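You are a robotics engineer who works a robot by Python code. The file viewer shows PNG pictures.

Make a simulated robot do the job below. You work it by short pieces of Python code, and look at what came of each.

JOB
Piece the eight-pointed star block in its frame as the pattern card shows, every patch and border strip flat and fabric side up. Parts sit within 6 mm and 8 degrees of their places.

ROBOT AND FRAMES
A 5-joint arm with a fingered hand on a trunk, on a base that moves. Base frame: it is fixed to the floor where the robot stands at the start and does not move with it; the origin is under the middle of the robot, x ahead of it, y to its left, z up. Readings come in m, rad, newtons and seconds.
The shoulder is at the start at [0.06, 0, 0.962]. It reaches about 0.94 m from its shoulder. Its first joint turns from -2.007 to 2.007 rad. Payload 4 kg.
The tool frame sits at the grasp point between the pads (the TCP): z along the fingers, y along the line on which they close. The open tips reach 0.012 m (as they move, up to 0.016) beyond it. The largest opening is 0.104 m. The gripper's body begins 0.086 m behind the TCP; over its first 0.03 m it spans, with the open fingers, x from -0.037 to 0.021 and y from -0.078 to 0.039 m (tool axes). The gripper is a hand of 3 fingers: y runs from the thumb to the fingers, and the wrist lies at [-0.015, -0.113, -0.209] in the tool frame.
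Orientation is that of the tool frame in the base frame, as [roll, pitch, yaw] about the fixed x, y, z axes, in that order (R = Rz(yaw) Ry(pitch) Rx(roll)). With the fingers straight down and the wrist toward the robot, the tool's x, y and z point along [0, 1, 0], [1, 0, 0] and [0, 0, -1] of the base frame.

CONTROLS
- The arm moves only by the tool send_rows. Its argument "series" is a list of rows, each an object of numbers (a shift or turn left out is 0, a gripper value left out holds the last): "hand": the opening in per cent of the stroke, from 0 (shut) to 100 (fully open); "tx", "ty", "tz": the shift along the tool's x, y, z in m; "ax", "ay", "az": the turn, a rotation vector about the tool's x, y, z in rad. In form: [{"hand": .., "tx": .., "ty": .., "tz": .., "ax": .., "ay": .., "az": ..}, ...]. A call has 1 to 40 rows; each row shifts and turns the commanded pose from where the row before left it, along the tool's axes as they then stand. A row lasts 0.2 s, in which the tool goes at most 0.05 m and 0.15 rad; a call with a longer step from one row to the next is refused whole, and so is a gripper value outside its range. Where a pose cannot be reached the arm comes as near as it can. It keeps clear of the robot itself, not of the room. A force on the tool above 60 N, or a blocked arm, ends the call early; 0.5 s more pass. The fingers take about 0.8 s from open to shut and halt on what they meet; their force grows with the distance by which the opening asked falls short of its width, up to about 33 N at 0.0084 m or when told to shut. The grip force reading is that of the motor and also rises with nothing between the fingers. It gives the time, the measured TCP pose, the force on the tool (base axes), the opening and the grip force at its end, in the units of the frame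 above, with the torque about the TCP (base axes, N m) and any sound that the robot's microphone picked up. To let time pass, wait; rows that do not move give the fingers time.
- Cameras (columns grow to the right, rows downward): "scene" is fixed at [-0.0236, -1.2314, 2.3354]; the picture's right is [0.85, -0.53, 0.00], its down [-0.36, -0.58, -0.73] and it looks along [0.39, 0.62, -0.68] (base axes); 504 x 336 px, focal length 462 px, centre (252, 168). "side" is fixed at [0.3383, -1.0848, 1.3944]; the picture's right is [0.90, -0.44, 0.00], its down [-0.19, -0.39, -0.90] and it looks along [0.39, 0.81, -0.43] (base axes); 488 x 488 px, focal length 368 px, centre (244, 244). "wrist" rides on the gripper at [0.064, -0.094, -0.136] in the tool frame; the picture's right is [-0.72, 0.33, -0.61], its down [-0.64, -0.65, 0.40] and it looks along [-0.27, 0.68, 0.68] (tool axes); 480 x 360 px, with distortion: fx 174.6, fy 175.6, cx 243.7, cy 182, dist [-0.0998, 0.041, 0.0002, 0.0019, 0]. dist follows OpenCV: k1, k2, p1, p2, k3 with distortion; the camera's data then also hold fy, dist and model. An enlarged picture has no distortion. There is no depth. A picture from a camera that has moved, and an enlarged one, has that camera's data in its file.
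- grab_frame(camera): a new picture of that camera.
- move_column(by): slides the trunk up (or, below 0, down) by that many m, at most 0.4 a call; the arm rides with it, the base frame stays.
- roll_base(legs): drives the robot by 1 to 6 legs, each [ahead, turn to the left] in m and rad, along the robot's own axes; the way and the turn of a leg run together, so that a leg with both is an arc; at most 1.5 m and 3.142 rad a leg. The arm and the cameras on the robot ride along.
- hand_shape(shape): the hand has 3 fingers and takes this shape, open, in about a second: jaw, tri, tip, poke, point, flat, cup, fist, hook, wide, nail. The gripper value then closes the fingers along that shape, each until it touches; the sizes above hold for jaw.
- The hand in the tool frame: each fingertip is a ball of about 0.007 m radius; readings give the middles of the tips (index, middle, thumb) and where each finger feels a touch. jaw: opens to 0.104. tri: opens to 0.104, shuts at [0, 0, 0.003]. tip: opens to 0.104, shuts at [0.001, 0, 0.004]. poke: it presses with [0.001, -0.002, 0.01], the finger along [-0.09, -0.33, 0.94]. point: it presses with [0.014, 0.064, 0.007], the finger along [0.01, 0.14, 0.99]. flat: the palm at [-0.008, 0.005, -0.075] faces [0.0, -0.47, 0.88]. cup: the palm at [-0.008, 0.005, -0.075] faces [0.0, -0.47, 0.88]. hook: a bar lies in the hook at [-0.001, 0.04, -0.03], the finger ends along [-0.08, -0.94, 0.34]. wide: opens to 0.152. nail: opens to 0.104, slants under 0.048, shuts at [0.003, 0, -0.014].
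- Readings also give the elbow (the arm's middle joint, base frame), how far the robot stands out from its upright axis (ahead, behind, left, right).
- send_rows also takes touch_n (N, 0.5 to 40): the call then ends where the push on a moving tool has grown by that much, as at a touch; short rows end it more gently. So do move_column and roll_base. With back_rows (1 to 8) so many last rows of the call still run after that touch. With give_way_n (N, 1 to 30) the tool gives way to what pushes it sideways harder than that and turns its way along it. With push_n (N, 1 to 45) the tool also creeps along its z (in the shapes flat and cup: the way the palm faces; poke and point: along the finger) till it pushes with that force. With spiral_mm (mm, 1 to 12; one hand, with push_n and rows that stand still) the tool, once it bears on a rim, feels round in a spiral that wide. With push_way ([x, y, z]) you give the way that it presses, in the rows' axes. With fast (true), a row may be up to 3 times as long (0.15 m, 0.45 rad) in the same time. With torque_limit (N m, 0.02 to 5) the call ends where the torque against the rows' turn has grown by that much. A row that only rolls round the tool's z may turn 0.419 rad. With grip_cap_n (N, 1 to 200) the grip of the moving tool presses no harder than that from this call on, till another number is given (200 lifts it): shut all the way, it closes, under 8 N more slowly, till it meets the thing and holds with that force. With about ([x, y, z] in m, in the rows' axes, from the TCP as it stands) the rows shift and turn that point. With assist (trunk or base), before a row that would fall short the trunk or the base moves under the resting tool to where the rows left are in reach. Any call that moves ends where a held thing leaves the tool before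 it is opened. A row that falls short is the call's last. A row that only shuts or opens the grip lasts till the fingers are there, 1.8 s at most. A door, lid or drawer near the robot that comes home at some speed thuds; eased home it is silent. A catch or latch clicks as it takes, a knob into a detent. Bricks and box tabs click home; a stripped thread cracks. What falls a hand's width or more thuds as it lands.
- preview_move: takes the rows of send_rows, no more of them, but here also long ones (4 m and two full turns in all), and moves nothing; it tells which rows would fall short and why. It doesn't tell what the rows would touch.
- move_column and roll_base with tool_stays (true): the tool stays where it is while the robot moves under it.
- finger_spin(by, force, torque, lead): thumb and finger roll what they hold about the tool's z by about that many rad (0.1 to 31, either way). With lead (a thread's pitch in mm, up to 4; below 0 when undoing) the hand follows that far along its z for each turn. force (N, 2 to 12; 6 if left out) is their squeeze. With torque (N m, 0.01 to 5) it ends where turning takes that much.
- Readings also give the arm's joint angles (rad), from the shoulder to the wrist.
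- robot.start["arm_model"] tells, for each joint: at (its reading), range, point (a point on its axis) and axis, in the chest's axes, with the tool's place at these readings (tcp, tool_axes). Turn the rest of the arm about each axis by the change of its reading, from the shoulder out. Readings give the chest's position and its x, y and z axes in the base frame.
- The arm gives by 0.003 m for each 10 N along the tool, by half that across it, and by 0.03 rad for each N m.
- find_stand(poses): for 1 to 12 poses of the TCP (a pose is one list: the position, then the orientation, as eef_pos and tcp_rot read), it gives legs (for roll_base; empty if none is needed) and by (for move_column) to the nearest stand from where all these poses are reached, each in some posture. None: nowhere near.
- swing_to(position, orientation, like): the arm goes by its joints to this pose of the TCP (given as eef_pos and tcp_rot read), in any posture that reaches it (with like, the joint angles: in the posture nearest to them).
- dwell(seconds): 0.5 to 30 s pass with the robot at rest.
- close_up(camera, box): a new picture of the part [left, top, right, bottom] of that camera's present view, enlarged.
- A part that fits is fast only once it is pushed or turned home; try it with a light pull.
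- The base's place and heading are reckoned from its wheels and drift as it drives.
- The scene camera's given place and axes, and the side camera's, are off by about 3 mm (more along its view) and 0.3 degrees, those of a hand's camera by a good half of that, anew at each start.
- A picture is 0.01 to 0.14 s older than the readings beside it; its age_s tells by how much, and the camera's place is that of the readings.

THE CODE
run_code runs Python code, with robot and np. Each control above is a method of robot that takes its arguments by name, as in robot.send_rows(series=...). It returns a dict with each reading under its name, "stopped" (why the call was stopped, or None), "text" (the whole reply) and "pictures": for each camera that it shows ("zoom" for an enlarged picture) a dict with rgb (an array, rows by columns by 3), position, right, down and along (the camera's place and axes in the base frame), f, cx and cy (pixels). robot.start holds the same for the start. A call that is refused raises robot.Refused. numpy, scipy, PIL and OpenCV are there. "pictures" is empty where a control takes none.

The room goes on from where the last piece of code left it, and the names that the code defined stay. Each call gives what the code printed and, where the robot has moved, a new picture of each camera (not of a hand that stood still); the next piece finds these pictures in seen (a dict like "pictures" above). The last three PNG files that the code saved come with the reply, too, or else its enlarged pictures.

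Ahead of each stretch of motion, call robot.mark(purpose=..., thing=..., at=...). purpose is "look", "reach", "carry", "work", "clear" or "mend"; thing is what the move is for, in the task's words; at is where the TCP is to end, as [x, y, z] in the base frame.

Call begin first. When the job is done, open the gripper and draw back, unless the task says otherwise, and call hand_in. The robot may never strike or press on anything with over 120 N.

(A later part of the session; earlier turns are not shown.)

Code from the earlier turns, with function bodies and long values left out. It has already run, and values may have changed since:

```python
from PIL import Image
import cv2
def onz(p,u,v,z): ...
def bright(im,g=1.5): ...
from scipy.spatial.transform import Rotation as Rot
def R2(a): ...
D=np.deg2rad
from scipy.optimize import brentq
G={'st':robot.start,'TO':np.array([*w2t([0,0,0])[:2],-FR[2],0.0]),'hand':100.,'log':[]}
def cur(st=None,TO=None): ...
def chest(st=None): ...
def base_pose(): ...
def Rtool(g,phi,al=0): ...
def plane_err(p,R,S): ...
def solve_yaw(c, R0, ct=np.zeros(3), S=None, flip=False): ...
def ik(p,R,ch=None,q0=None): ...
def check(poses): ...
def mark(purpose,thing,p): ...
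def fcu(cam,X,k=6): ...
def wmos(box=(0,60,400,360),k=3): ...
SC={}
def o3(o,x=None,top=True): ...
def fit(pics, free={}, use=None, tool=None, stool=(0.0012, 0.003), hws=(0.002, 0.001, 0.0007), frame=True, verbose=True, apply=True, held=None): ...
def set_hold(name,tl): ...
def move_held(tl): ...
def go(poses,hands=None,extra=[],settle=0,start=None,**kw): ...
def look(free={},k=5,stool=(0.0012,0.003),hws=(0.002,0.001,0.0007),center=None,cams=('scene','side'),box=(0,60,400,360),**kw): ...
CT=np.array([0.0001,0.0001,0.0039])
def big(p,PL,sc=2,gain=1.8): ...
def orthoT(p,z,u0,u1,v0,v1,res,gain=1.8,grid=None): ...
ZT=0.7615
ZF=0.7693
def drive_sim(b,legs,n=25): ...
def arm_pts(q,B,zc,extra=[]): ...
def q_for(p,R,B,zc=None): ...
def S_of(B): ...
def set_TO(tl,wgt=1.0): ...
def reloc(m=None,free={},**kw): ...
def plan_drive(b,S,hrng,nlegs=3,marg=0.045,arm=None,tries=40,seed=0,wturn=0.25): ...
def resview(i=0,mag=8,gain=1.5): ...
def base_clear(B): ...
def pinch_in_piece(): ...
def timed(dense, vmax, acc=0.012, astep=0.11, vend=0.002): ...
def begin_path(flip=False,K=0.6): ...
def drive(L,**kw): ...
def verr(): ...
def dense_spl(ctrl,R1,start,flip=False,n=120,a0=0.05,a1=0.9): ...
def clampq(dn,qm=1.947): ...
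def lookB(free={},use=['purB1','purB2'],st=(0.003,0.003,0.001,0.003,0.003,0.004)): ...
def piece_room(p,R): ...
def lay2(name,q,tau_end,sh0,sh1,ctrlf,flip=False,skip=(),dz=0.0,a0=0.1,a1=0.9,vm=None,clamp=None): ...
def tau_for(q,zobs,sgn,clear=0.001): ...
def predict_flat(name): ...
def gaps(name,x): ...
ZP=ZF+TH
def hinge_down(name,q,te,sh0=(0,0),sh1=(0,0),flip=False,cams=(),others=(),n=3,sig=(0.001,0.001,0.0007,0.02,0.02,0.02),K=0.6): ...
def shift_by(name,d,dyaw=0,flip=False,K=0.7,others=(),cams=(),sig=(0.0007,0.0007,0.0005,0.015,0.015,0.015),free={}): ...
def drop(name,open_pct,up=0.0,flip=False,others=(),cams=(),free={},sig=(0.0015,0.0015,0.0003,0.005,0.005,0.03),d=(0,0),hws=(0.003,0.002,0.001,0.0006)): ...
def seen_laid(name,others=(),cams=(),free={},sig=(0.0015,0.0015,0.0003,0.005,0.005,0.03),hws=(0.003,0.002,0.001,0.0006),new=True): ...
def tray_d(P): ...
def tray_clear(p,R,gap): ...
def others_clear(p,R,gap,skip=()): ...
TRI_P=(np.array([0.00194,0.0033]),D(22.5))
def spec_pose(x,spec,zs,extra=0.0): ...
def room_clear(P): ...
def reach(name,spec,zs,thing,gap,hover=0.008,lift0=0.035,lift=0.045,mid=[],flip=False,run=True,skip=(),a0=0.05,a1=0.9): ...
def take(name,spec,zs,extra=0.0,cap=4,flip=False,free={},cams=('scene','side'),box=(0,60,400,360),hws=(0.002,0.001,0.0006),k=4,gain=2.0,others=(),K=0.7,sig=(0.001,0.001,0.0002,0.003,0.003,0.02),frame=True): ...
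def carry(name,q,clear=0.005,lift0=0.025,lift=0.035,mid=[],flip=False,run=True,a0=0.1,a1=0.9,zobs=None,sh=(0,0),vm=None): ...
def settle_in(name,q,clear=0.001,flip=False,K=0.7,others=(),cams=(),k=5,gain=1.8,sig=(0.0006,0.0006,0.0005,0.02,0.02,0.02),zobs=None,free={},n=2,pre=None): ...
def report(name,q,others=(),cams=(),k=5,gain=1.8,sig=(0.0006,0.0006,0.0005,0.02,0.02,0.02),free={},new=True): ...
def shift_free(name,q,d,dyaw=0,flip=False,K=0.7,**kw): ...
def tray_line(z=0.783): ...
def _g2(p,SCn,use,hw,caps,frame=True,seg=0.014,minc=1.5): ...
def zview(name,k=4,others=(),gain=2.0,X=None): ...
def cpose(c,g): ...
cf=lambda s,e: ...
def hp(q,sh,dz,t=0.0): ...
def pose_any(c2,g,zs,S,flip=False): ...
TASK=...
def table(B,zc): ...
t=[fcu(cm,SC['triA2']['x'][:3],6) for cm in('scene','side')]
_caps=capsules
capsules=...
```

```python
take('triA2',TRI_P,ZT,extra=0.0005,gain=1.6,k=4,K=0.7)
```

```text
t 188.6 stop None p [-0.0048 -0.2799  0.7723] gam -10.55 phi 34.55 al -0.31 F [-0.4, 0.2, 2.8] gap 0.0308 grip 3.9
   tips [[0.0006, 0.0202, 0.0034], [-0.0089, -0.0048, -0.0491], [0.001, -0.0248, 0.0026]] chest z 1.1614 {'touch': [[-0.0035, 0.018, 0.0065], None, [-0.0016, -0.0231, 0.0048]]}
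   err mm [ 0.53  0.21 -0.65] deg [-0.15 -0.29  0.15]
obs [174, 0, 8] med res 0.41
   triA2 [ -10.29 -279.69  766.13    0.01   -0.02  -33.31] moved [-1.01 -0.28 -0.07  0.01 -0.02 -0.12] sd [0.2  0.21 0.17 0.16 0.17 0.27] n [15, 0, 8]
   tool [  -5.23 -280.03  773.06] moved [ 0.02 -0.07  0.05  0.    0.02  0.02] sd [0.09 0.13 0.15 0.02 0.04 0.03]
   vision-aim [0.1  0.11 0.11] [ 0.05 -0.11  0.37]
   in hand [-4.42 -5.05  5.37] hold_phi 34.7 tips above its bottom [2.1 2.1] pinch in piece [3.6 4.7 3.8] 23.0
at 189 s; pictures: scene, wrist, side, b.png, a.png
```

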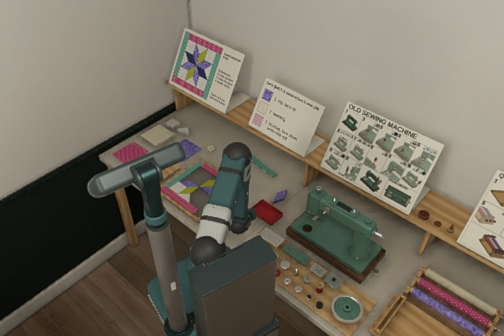

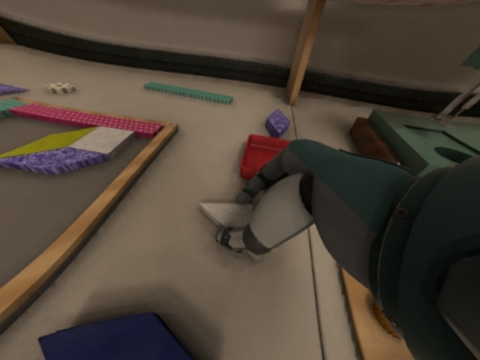

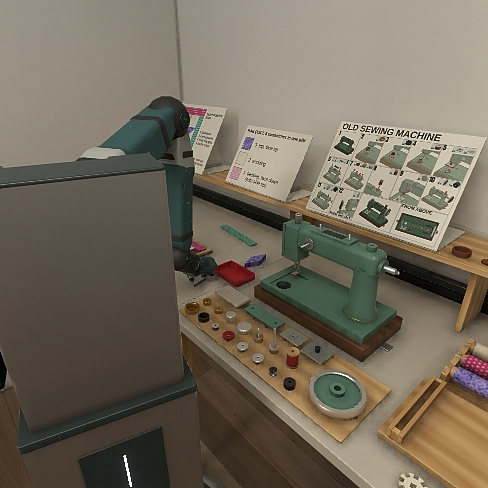

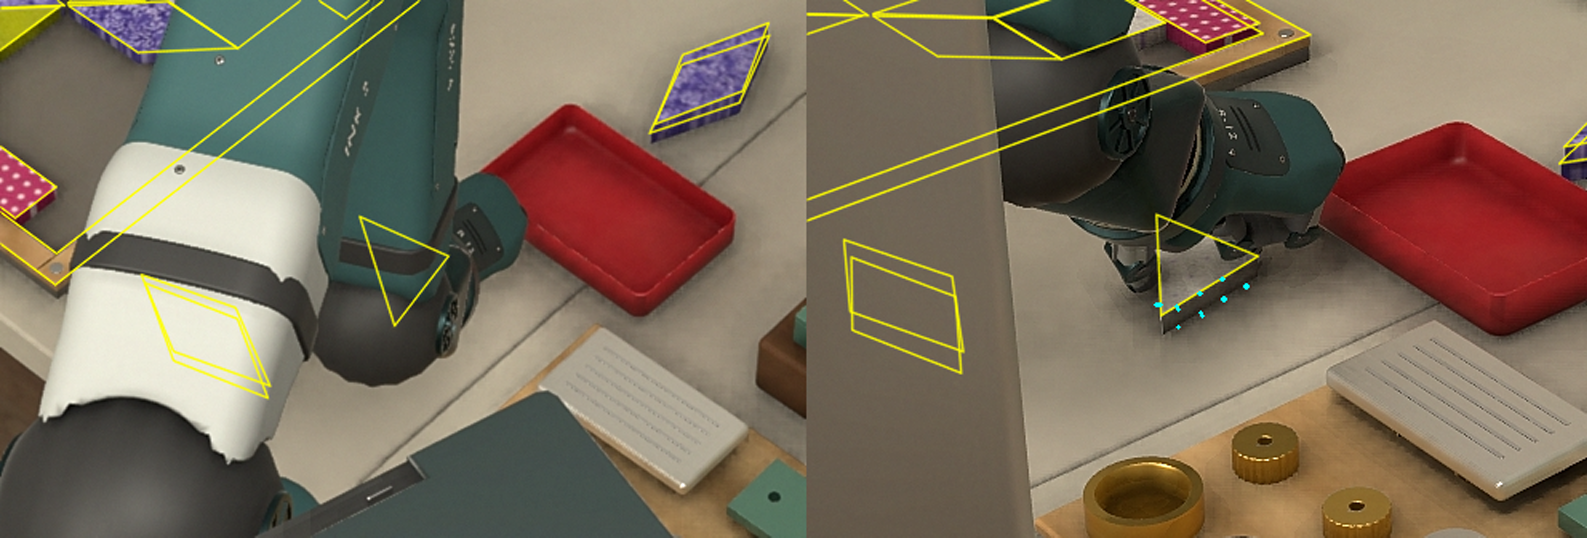

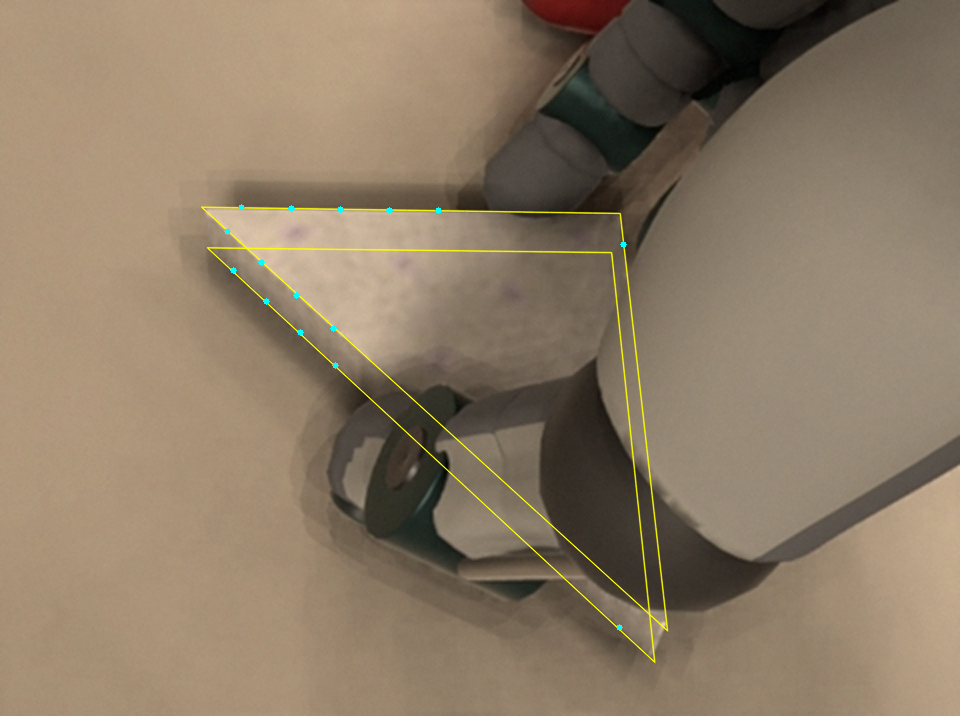

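```python
s0=begin_path();pl,Rl=solve_yaw(s0[0]+[-0.01,0.01,0.085],s0[1]);ql=ik(pl,Rl)[0];print(np.rad2deg(ql),ik(pl,Rl)[2:])
b=base_pose();print(b,base_clear(np.array([b])))
Bt=np.array([-0.368,0.19,D(41)]);St=S_of(Bt)
for nl in(2,3):
    L=plan_drive(b,St,(D(36),D(43)),nlegs=nl,marg=0.05,arm=(ql,[]),tries=25)
    if L is not None:
        B=drive_sim(b,L,6);print(np.round(np.c_[B[:,:2],np.rad2deg(B[:,2]),base_clear(B)],3))
```

```text
[ 46.2814  44.9073 134.7571 -48.6641  48.9475] (np.float64(0.33626723164084305), True)
[-0.4345 -0.5829  1.2958] [0.017]
legs [[0.005, 52.513], [0.843, -83.758]] cost 1.15 end [-0.3666  0.1884] 43.0 clear 0.015
[[ -0.434  -0.583  74.243   0.017]
 [ -0.434  -0.582  82.994   0.016]
 [ -0.434  -0.581  91.746   0.016]
 [ -0.434  -0.58  100.497   0.015]
 [ -0.435  -0.58  109.249   0.015]
 [ -0.435  -0.579 118.      0.015]
 [ -0.435  -0.578 126.752   0.015]
 [ -0.505  -0.457 112.793   0.03 ]
 [ -0.543  -0.322  98.835   0.06 ]
 [ -0.548  -0.182  84.876   0.093]
 [ -0.518  -0.045  70.917   0.137]
 [ -0.457   0.081  56.959   0.144]
 [ -0.367   0.188  43.      0.037]]
legs [[-0.016, 42.922], [0.627, -45.423], [0.213, -28.744]] cost 1.09 end [-0.3666  0.1884] 43.0 clear 0.014
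[[ -0.434  -0.583  74.243   0.017]
 [ -0.435  -0.585  81.396   0.019]
 [ -0.435  -0.588  88.549   0.021]
 [ -0.435  -0.591  95.702   0.022]
 [ -0.435  -0.593 102.855   0.023]
 [ -0.434  -0.596 110.008   0.024]
 [ -0.433  -0.598 117.161   0.025]
 [ -0.474  -0.502 109.591   0.014]
 [ -0.503  -0.402 102.021   0.021]
 [ -0.518  -0.298  94.451   0.037]
 [ -0.519  -0.194  86.882   0.062]
 [ -0.506  -0.09   79.312   0.1  ]
 [ -0.48    0.011  71.742   0.146]
 [ -0.468   0.044  66.951   0.163]
 [ -0.453   0.076  62.161   0.149]
 [ -0.435   0.107  57.371   0.118]
 [ -0.414   0.136  52.581   0.089]
 [ -0.392   0.163  47.79    0.062]
 [ -0.367   0.188  43.      0.037]]
at 189 s; pictures: none, as the robot has not moved
```

```python
L0=np.array([[-0.08,D(46)]]);b1=drive_sim(b,L0)[-1];print(b1,base_clear(drive_sim(b,L0)).round(3))
for nl in(1,2):
    L=plan_drive(b1,St,(D(34),D(43)),nlegs=nl,marg=0.05,arm=(ql,[]),tries=25)
    if L is not None:
        LL_=np.vstack([L0,L]);B=drive_sim(b,LL_,6);P=arm_pts(ql,B,chest()[0][2]);print(np.round(np.c_[B[:,:2],np.rad2deg(B[:,2]),base_clear(B),room_clear(P).min(1),P[:,0]],3))
p=fcu('scene',np.array([b[0],b[1],0.2]),2.5);t_=np.linspace(0,2*np.pi,50)
Image.fromarray(big(p,[np.c_[b[0]+0.33*np.cos(t_),b[1]+0.33*np.sin(t_),0*t_+0.1]],sc=2,gain=2.2)).save('a.png')
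```

```text
[-0.4247 -0.6601  2.0986] [0.017 0.019 0.022 0.024 0.027 0.029 0.031 0.033 0.035 0.037 0.039 0.041 0.043 0.045 0.046 0.048 0.049 0.051 0.052 0.054 0.055 0.052 0.047 0.042 0.037 0.032]
no plan 1
legs [[0.784, -57.978], [0.123, -19.27]] cost 0.97 end [-0.3666  0.1884] 43.0 clear 0.032
[[ -0.434  -0.583  74.243   0.017   0.122  -0.015  -0.27    0.858]
 [ -0.437  -0.596  81.909   0.027   0.157  -0.063  -0.23    0.858]
 [ -0.438  -0.609  89.576   0.036   0.186  -0.117  -0.197   0.858]
 [ -0.437  -0.622  97.243   0.044   0.212  -0.174  -0.171   0.858]
 [ -0.435  -0.636 104.909   0.05    0.234  -0.234  -0.153   0.858]
 [ -0.431  -0.648 112.576   0.053   0.26   -0.296  -0.143   0.858]
 [ -0.425  -0.66  120.243   0.032   0.291  -0.358  -0.141   0.858]
 [ -0.481  -0.542 110.58    0.036   0.345  -0.328  -0.042   0.858]
 [ -0.516  -0.417 100.918   0.035   0.396  -0.282   0.051   0.858]
 [ -0.53   -0.287  91.256   0.05    0.435  -0.221   0.135   0.858]
 [ -0.522  -0.156  81.593   0.08    0.363  -0.146   0.207   0.858]
 [ -0.492  -0.029  71.931   0.126   0.304  -0.06    0.266   0.858]
 [ -0.441   0.091  62.269   0.134   0.246   0.034   0.31    0.858]
 [ -0.431   0.109  59.057   0.116   0.228   0.056   0.301   0.858]
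 [ -0.42    0.126  55.846   0.099   0.211   0.077   0.291   0.858]
 [ -0.408   0.143  52.634   0.082   0.194   0.097   0.279   0.858]
 [ -0.395   0.159  49.423   0.066   0.178   0.117   0.267   0.858]
 [ -0.381   0.174  46.211   0.051   0.163   0.136   0.253   0.858]
 [ -0.367   0.188  43.      0.037   0.149   0.154   0.238   0.858]]
at 189 s; pictures: a.png
```

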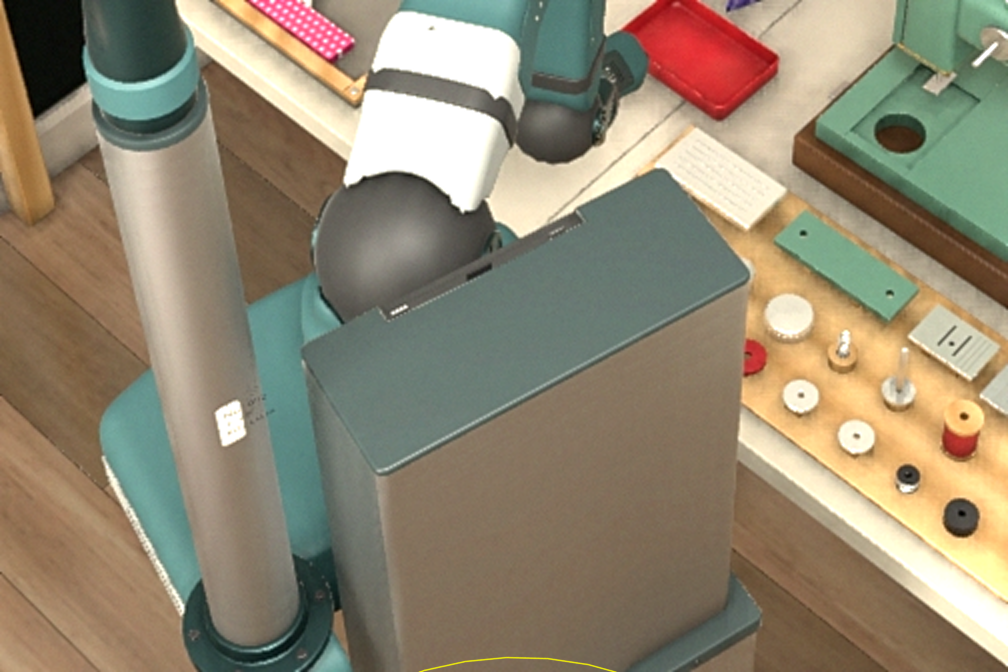

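```python
for px in[(103,440),(125,390),(185,610),(300,282)]:
    print(px,[np.round(R2(-b[2])@(onz(p,px[0]/2,px[1]/2,z_)[:2]-b[:2]),3).tolist() for z_ in(0.15,0.25,0.35,0.45)])
print(robot.start.keys());print(robot.start.get('stands out'));print([ (s['t'],s['stands out']) for s in G['log'][::12] if 'stands out' in s])
for k_,pp in robot.start['pictures'].items():
    if k_!='wrist': Image.fromarray(cv2.resize(bright(pp['rgb'],1.8),None,fx=2,fy=2,interpolation=cv2.INTER_CUBIC)).save('a.png' if k_=='scene' else 'b.png')
```

```text
(103, 440) [[0.711, 0.089], [0.644, 0.101], [0.577, 0.114], [0.51, 0.126]]
(125, 390) [[0.757, 0.043], [0.688, 0.058], [0.619, 0.072], [0.55, 0.087]]
(185, 610) [[0.482, 0.097], [0.425, 0.109], [0.369, 0.121], [0.313, 0.133]]
(300, 282) [[0.783, -0.184], [0.713, -0.159], [0.643, -0.135], [0.573, -0.11]]
dict_keys(['stopped', 'text', 't', 'eef_pos', 'tcp_rot', 'force', 'wrist_torque', 'finger_gap', 'gripper_force', 'shape', 'fingertips', 'joint angles', 'elbow', 'trunk travel left (down, up)', 'robot x, y, heading', 'stands out', 'chest position', 'chest axes', 'pictures', 'arm_model'])
[0.319, 0.286, 0.657, 0.326]
[(0.9, [0.31, 0.286, 0.651, 0.326]), (25.3, [0.523, 0.286, 0.326, 0.326]), (59.9, [0.441, 0.286, 0.326, 0.357]), (88.8, [0.722, 0.286, 0.326, 0.355]), (111.8, [0.286, 0.286, 0.326, 0.685]), (141.7, [0.69, 0.286, 0.326, 0.336]), (164.9, [0.637, 0.286, 0.326, 0.416]), (188.6, [0.423, 0.286, 0.326, 0.379])]
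at 189 s; pictures: a.png, b.png
```

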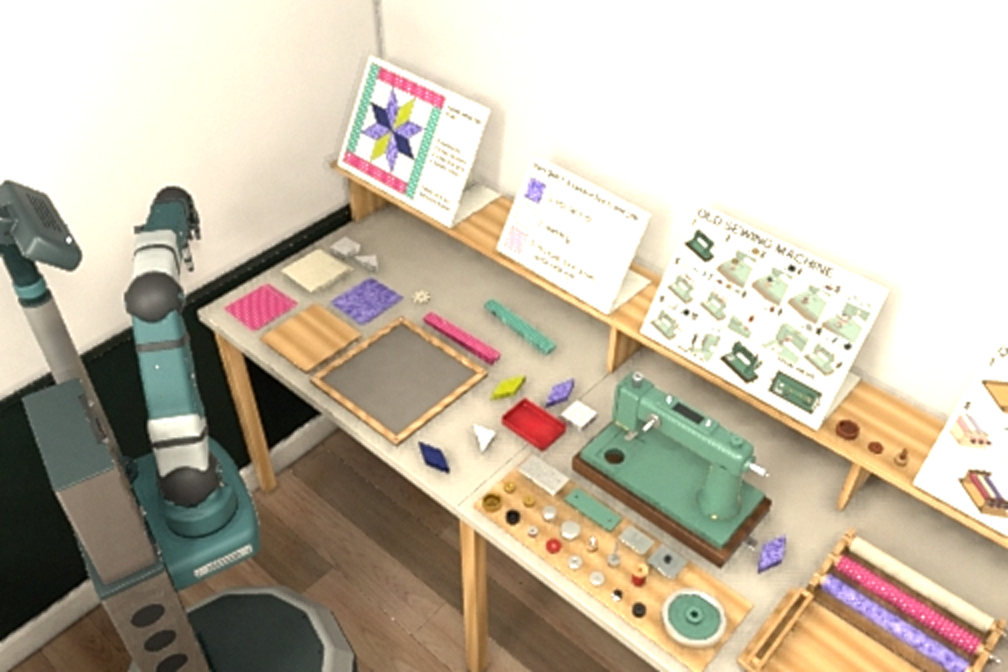

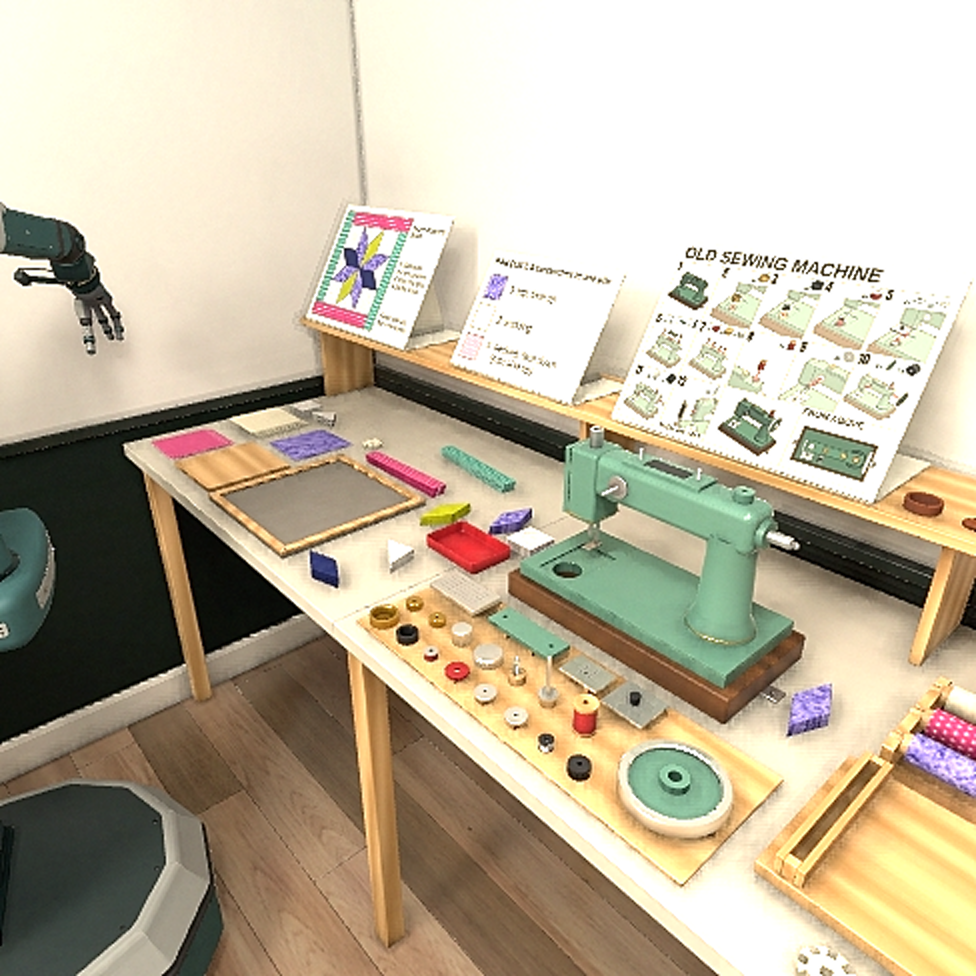

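```python
qL=np.array([0.0003,0.0878,D(-90)])
s0=begin_path();mark('carry',G['thing'],np.array([0.003,0.086,0.79]))
poses=timed(dense_spl([s0[0]+[0,0,0.04],pl],Rl,s0),0.03);check(poses);go(poses)
print(G['st'].get('touch'),G['st']['finger_gap'])
drive([[-0.085,D(45)]]);print(base_clear(np.array([base_pose()])))
L=plan_drive(base_pose(),St,(D(34),D(43)),nlegs=3,marg=0.05,arm=(ql,[]),tries=25)
B=drive_sim(base_pose(),L,6);print(np.round(np.c_[B[:,:2],np.rad2deg(B[:,2]),base_clear(B)],3))
```

```text
n 6 bad [] q_end [ 0.8078  0.7838  2.352  -0.8493  0.8543] wrist dist 0.336 0.378
t 190.1 stop None p [-0.0138 -0.2683  0.8559] gam -8.88 phi 34.66 al -0.31 F [0.6, -0.1, 0.0] gap 0.0298 grip 2.4
   tips [[0.0006, 0.0202, 0.0034], [-0.009, -0.0042, -0.0532], [0.0011, -0.0242, 0.003]] chest z 1.1614 {'touch': [[-0.002, 0.0159, 0.0029], None, [-0.0024, -0.0189, 0.0019]]}
   err mm [ 1.46  1.7  -1.71] deg [-0.07 -0.24  0.19]
[[-0.002, 0.0159, 0.0029], None, [-0.0024, -0.0189, 0.0019]] 0.0298
t 192.6 stop None p [-0.3559 -0.1436  0.8567] gam 36.62 phi 34.66 al -0.22 F [-0.7, 0.1, -0.6] gap 0.0287 grip 2.9
   tips [[0.0006, 0.0202, 0.0034], [-0.009, -0.0042, -0.0532], [0.0009, -0.0247, 0.0039]] chest z 1.162 {'touch': [[-0.0022, 0.0169, 0.0034], None, [-0.0006, -0.0182, 0.0022]]}
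base [-0.4252 -0.6625] 119.7 S [-0.4548 -0.6103] []
[0.0337]
legs [[0.175, -13.409], [0.596, -41.904], [0.137, -21.441]] cost 0.97 end [-0.3666  0.1884] 43.0 clear 0.031
[[ -0.425  -0.663 119.749   0.034]
 [ -0.439  -0.637 117.514   0.052]
 [ -0.452  -0.611 115.28    0.048]
 [ -0.464  -0.584 113.045   0.042]
 [ -0.475  -0.557 110.81    0.037]
 [ -0.485  -0.529 108.575   0.034]
 [ -0.494  -0.502 106.341   0.032]
 [ -0.516  -0.405  99.357   0.034]
 [ -0.526  -0.306  92.374   0.044]
 [ -0.524  -0.207  85.39    0.062]
 [ -0.51   -0.109  78.407   0.093]
 [ -0.484  -0.013  71.423   0.132]
 [ -0.447   0.079  64.44    0.146]
 [ -0.436   0.099  60.867   0.126]
 [ -0.425   0.119  57.293   0.106]
 [ -0.412   0.137  53.72    0.088]
 [ -0.398   0.155  50.147   0.07 ]
 [ -0.383   0.172  46.573   0.053]
 [ -0.367   0.188  43.      0.037]]
at 193 s; pictures: scene, wrist, side
```

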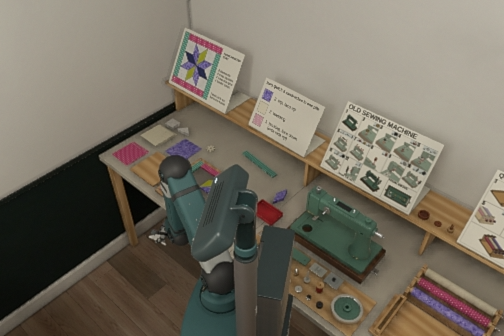

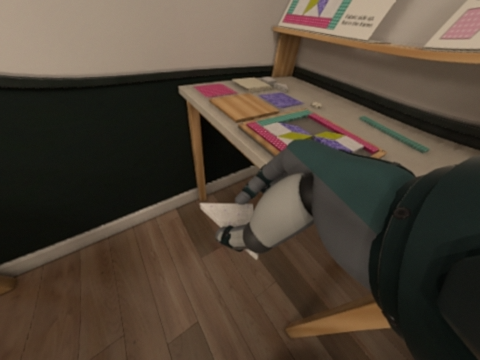

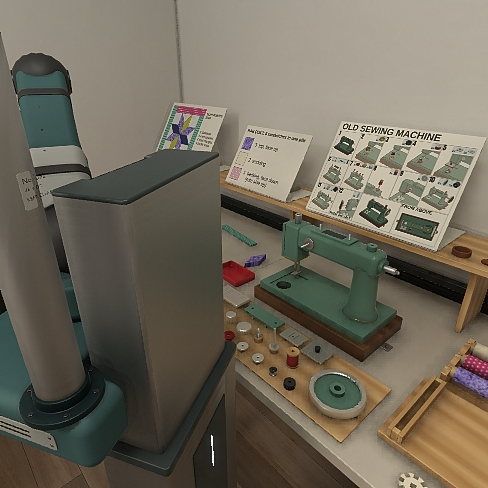

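```python
ih0=G['inhand'];G['pics']=[wmos((150,150,330,300))];tl=cur();move_held(tl)
xs,tl=fit(G['pics'],free={'triA2':[0.001,0.001,0.001,0.03,0.03,0.03]},use=['triA2'],stool=(1e-6,1e-6),hws=(0.002,0.001,0.0006),frame=False,tool=tl);G['tool']=tl;set_hold('triA2',tl)
print(G['inhand'][0]*1e3,(G['inhand'][0]-ih0[0])*1e3,np.rad2deg(Rot.from_matrix(G['inhand'][1]@ih0[1].T).as_rotvec()),pinch_in_piece());zview('triA2',gain=1.3,k=4)
```

```text
obs [15] med res 0.23
   triA2 [-359.29 -146.86  849.62   -0.1    -0.84   13.52] moved [ 0.3   0.22 -0.13 -0.1  -0.7  -0.1 ] sd [0.29 0.45 0.69 1.46 1.07 0.67] n [15]
   tool [-355.91 -143.62  856.7 ] moved [-0. -0.  0. -0.  0.  0.] sd [0. 0. 0. 0. 0. 0.]
[-4.4952 -4.672   5.4751] [-0.0795  0.3756  0.1077] [-0.5545 -0.3635 -0.2586] (array([0.0033, 0.0045, 0.0039]), array([ 0.9198,  0.3922, -0.0091]))
at 193 s; pictures: a.png
```

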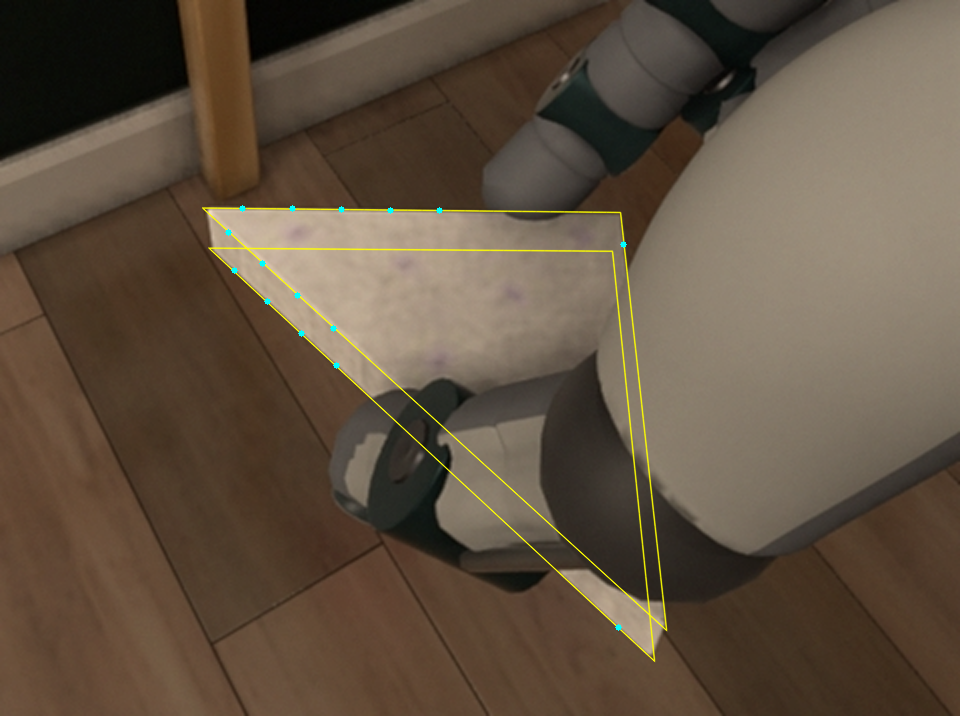

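```python
b=base_pose();L0=np.array([[0.13,D(-1)]]);b1=drive_sim(b,L0)[-1]
L=plan_drive(b1,St,(D(34),D(43)),nlegs=2,marg=0.05,arm=(ql,[]),tries=25);LL_=np.vstack([L0,L]);B=drive_sim(b,LL_,6);print(np.round(np.c_[B[:,:2],np.rad2deg(B[:,2]),base_clear(B)],3))
assert base_clear(B)[1:].min()>0.033 and LL_[2,0]>0.1
drive(LL_[:2])
lookup=wmos((0,0,400,360));Image.fromarray(bright(lookup['rgb'],1.5)).save('a.png')
```

```text
no plan 2
Traceback (most recent call last):
  File "code154", line 2, in <module>
    L=plan_drive(b1,St,(D(34),D(43)),nlegs=2,marg=0.05,arm=(ql,[]),tries=25);LL_=np.vstack([L0,L]);B=drive_sim(b,LL_,6);print(np.round(np.c_[B[:,:2],np.rad2deg(B[:,2]),base_clear(B)],3))
                                                                                 ~~~~~~~~~^^^^^^^^
ValueError: all the input array dimensions except for the concatenation axis must match exactly, but along dimension 1, the array at index 0 has size 2 and the array at index 1 has size 1
at 193 s; pictures: none, as the robot has not moved
```

```python
Bm=np.array([-0.452,0.075,D(63)])
L=plan_drive(b1,S_of(Bm),(D(58),D(66)),nlegs=2,marg=0.05,arm=(ql,[]),tries=25);LL_=np.vstack([L0,L]);B=drive_sim(b,LL_,6);print(np.round(np.c_[B[:,:2],np.rad2deg(B[:,2]),base_clear(B)],3))
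assert base_clear(B)[1:].min()>0.038
drive(LL_)
lookup=wmos((0,0,400,360));Image.fromarray(bright(lookup['rgb'],1.5)).save('a.png')
```

```text
legs [[0.162, -25.204], [0.48, -27.549]] cost 0.69 end [-0.4492  0.0736] 66.0 clear 0.046
[[ -0.425  -0.663 119.749   0.034]
 [ -0.436  -0.644 119.582   0.045]
 [ -0.447  -0.625 119.416   0.052]
 [ -0.457  -0.606 119.249   0.049]
 [ -0.468  -0.587 119.082   0.047]
 [ -0.478  -0.568 118.916   0.046]
 [ -0.489  -0.549 118.749   0.046]
 [ -0.501  -0.525 114.549   0.047]
 [ -0.511  -0.5   110.348   0.048]
 [ -0.52   -0.474 106.148   0.049]
 [ -0.526  -0.448 101.948   0.049]
 [ -0.531  -0.421  97.747   0.05 ]
 [ -0.534  -0.394  93.547   0.051]
 [ -0.535  -0.314  88.956   0.053]
 [ -0.531  -0.234  84.365   0.061]
 [ -0.52   -0.155  79.773   0.078]
 [ -0.502  -0.077  75.182   0.104]
 [ -0.479  -0.001  70.591   0.137]
 [ -0.449   0.074  66.      0.151]]
t 198.1 stop None p [0.0148 0.2931 0.8575] gam -18.30 phi 34.72 al -0.17 F [1.1, -0.8, -0.2] gap 0.0284 grip 2.8
   tips [[0.0006, 0.0202, 0.0034], [-0.009, -0.0042, -0.0532], [0.0009, -0.0247, 0.0039]] chest z 1.1613 {'touch': [[-0.0023, 0.0152, 0.003], None, [-0.0005, -0.0198, 0.0023]]}
base [-0.4506  0.0516] 64.8 S [-0.4249  0.1059] []
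at 198 s; pictures: scene, wrist, side, a.png
```

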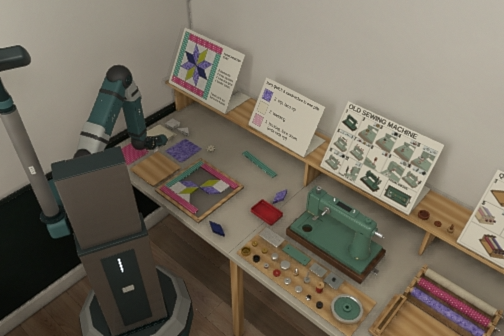

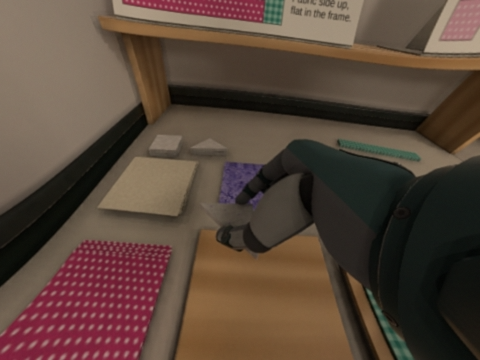

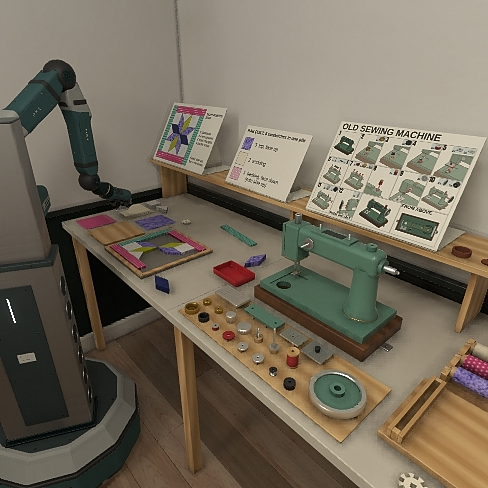

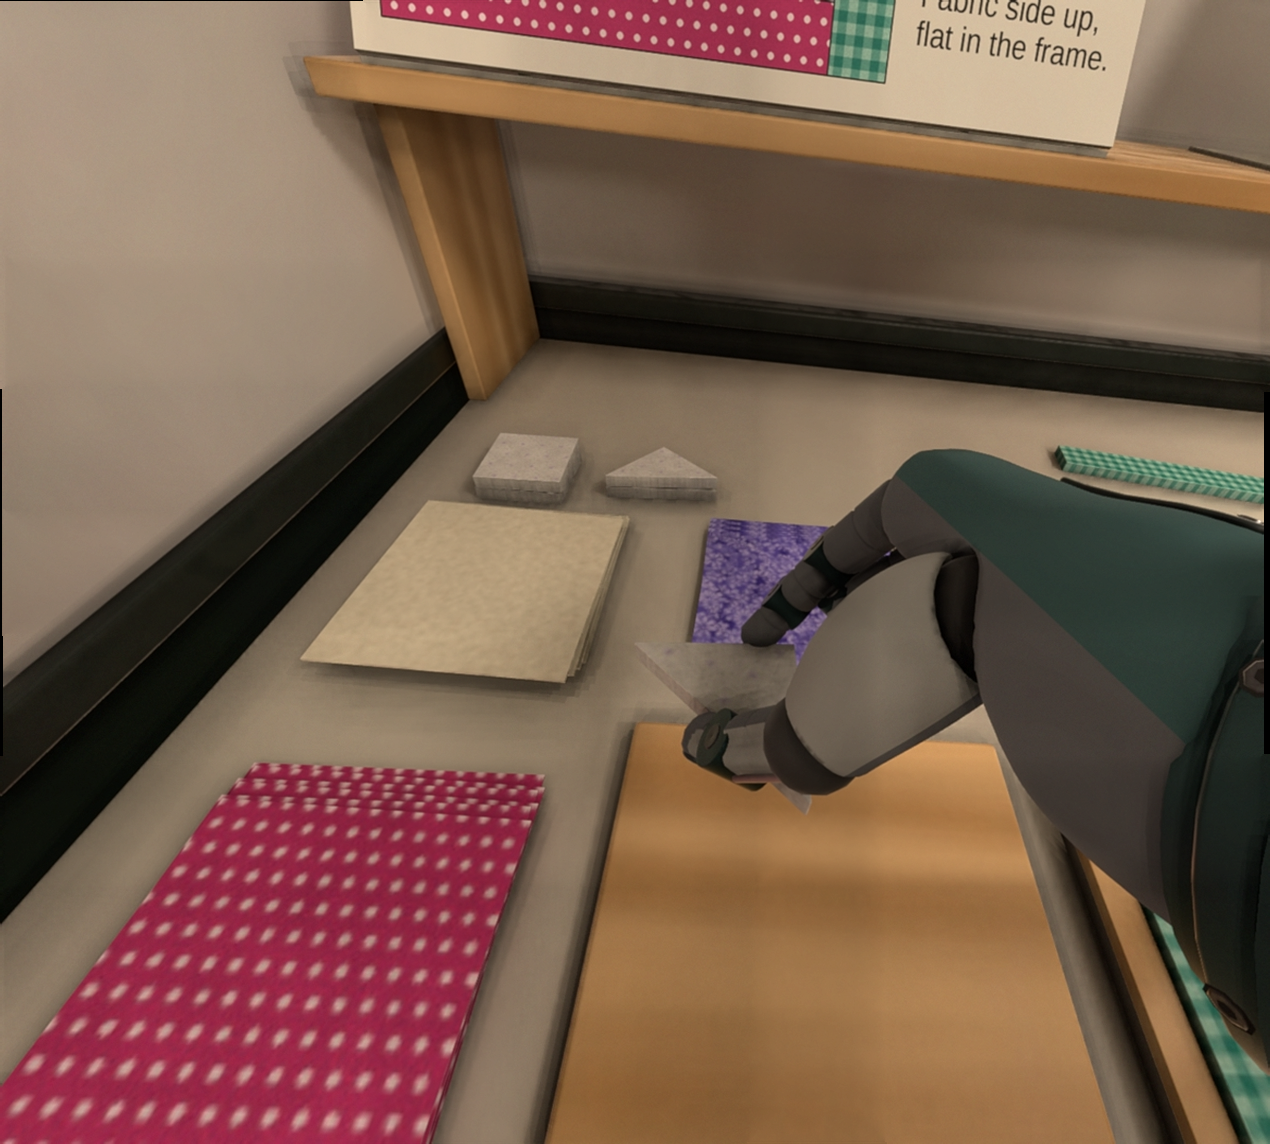

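```python
G['fine']=();m=lookup;G['pics']=[m]
xs,tl=fit([m],free={},use=['sqB1','sqB2','triB1','triB2','teal2','teal1'],stool=(0.01,0.01,0.001,0.002,0.002,0.02),hws=(0.012,0.008,0.005,0.003,0.002,0.001))
Image.fromarray(resview(0)).save('a.png')
t=[fcu(cm,np.array([0,0,0.775]),5) for cm in('scene','side')]
ims=[orthoT(p_,ZP,-0.16,0.16,-0.16,0.16,0.0005,gain=1.5) for p_ in t]
def draw_top(im,keys,u1,v1,res,col=(255,255,0)):
    im=np.ascontiguousarray(im)
    for k in keys:
        P=o3(SC[k]);cv2.polylines(im,[np.round(np.c_[(v1-P[:,1])/res-0.5,(u1-P[:,0])/res-0.5]*16).astype(np.int32)],True,col,1,cv2.LINE_AA,4)
    return im
PLACED=lambda:[k for k in SC if np.abs(SC[k]['x'][:2]).max()<0.13 and SC[k]['x'][2]<0.79]
Image.fromarray(np.hstack([draw_top(i,PLACED(),0.16,0.16,0.0005) for i in ims])).save('b.png')
```

```text
obs [56] med res 0.49
   tool [ 11.07 305.07 857.9 ] moved [-3.73 11.95  0.4   0.02 -0.04  0.4 ] sd [0.89 0.89 0.62 0.1  0.1  0.2 ]
at 198 s; pictures: a.png, b.png
```

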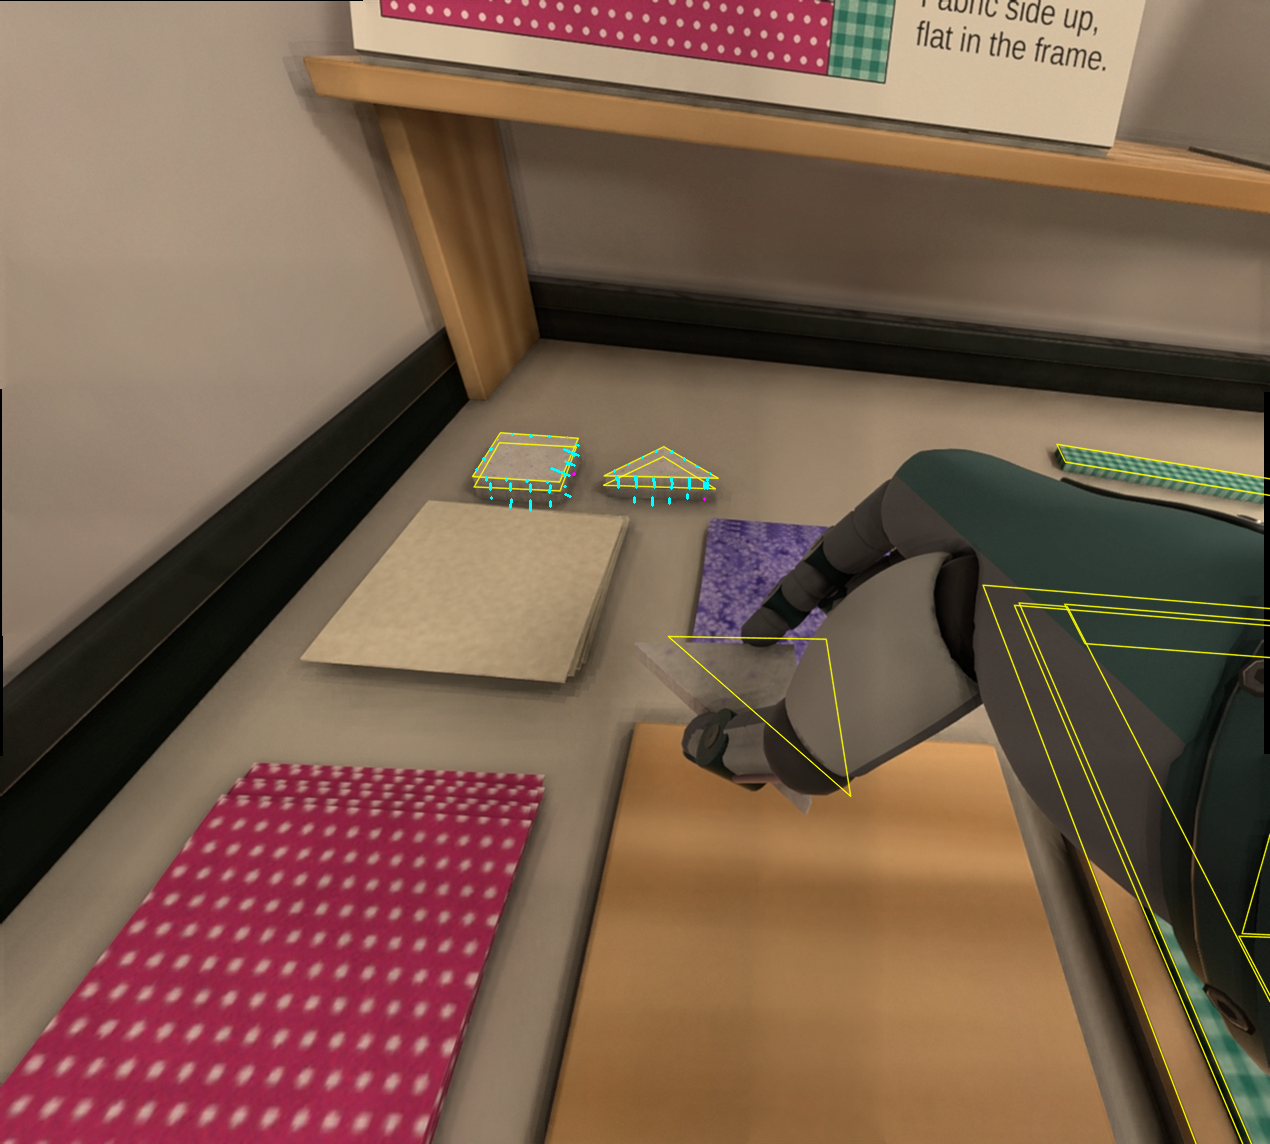

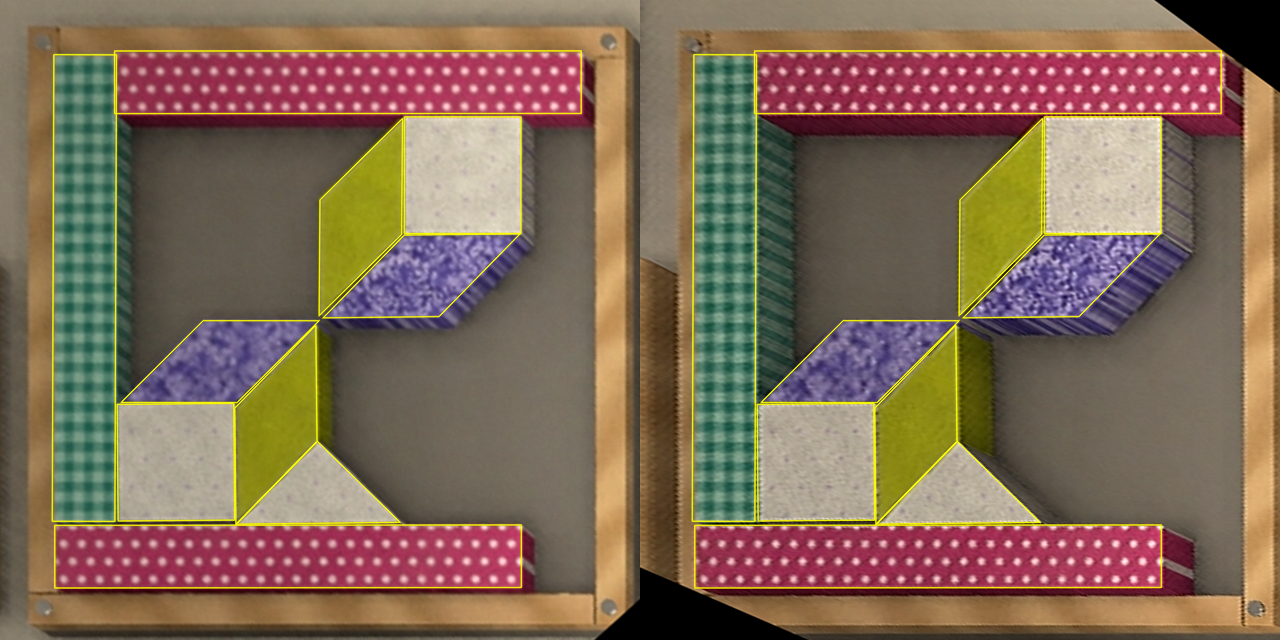

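```python
set_TO(tl);move_held(cur());b=base_pose();print(b[:2],np.rad2deg(b[2]))
best=None
for d_ in np.arange(0.1,0.2,0.002):
    for a_ in np.arange(-32,-15,0.5):
        e_=drive_sim(b,np.array([[d_,D(a_)]]))[-1];c_=np.hypot(e_[0]+0.368,e_[1]-0.187)+0.05*max(0,e_[2]-D(42))+0.05*max(0,D(36)-e_[2])
        if best is None or c_<best[0]: best=(c_,d_,a_,e_)
print(best,base_clear(np.array([best[3]])))
drive([[best[1],D(best[2])]])
m=wmos((0,0,400,360));tl=reloc(m,rng=0.012,ryaw=1.2)
```

```text
[-0.4527  0.0604] 65.24600596130425
(np.float64(0.005309029556036469), np.float64(0.15200000000000005), np.float64(-18.5), array([-0.368 ,  0.1858,  0.8159])) [0.0392]
t 200.0 stop None p [0.1525 0.2666 0.857 ] gam -36.99 phi 34.78 al -0.26 F [0.2, 1.2, 0.2] gap 0.0284 grip 3.3
   tips [[0.0006, 0.0202, 0.0034], [-0.009, -0.0042, -0.0532], [0.0009, -0.0247, 0.0039]] chest z 1.1603 {'touch': [[-0.0005, 0.0158, 0.0024], None, [-0.0007, -0.0193, 0.002]]}
base [-0.366   0.1865] 46.2 S [-0.3244  0.2297] []
coarse [18.34  0.17  1.23] score 1.0
obs [41] med res 0.45
   tool [168.45 267.97 857.29] moved [-2.35  1.18  0.29  0.04  0.01 -0.51] sd [0.67 0.52 0.7  0.1  0.11 0.16]
base [-0.349   0.1814] 46.928905015107624 S [-0.3079  0.2251  1.1603]
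at 200 s; pictures: scene, wrist, side, a.png
```

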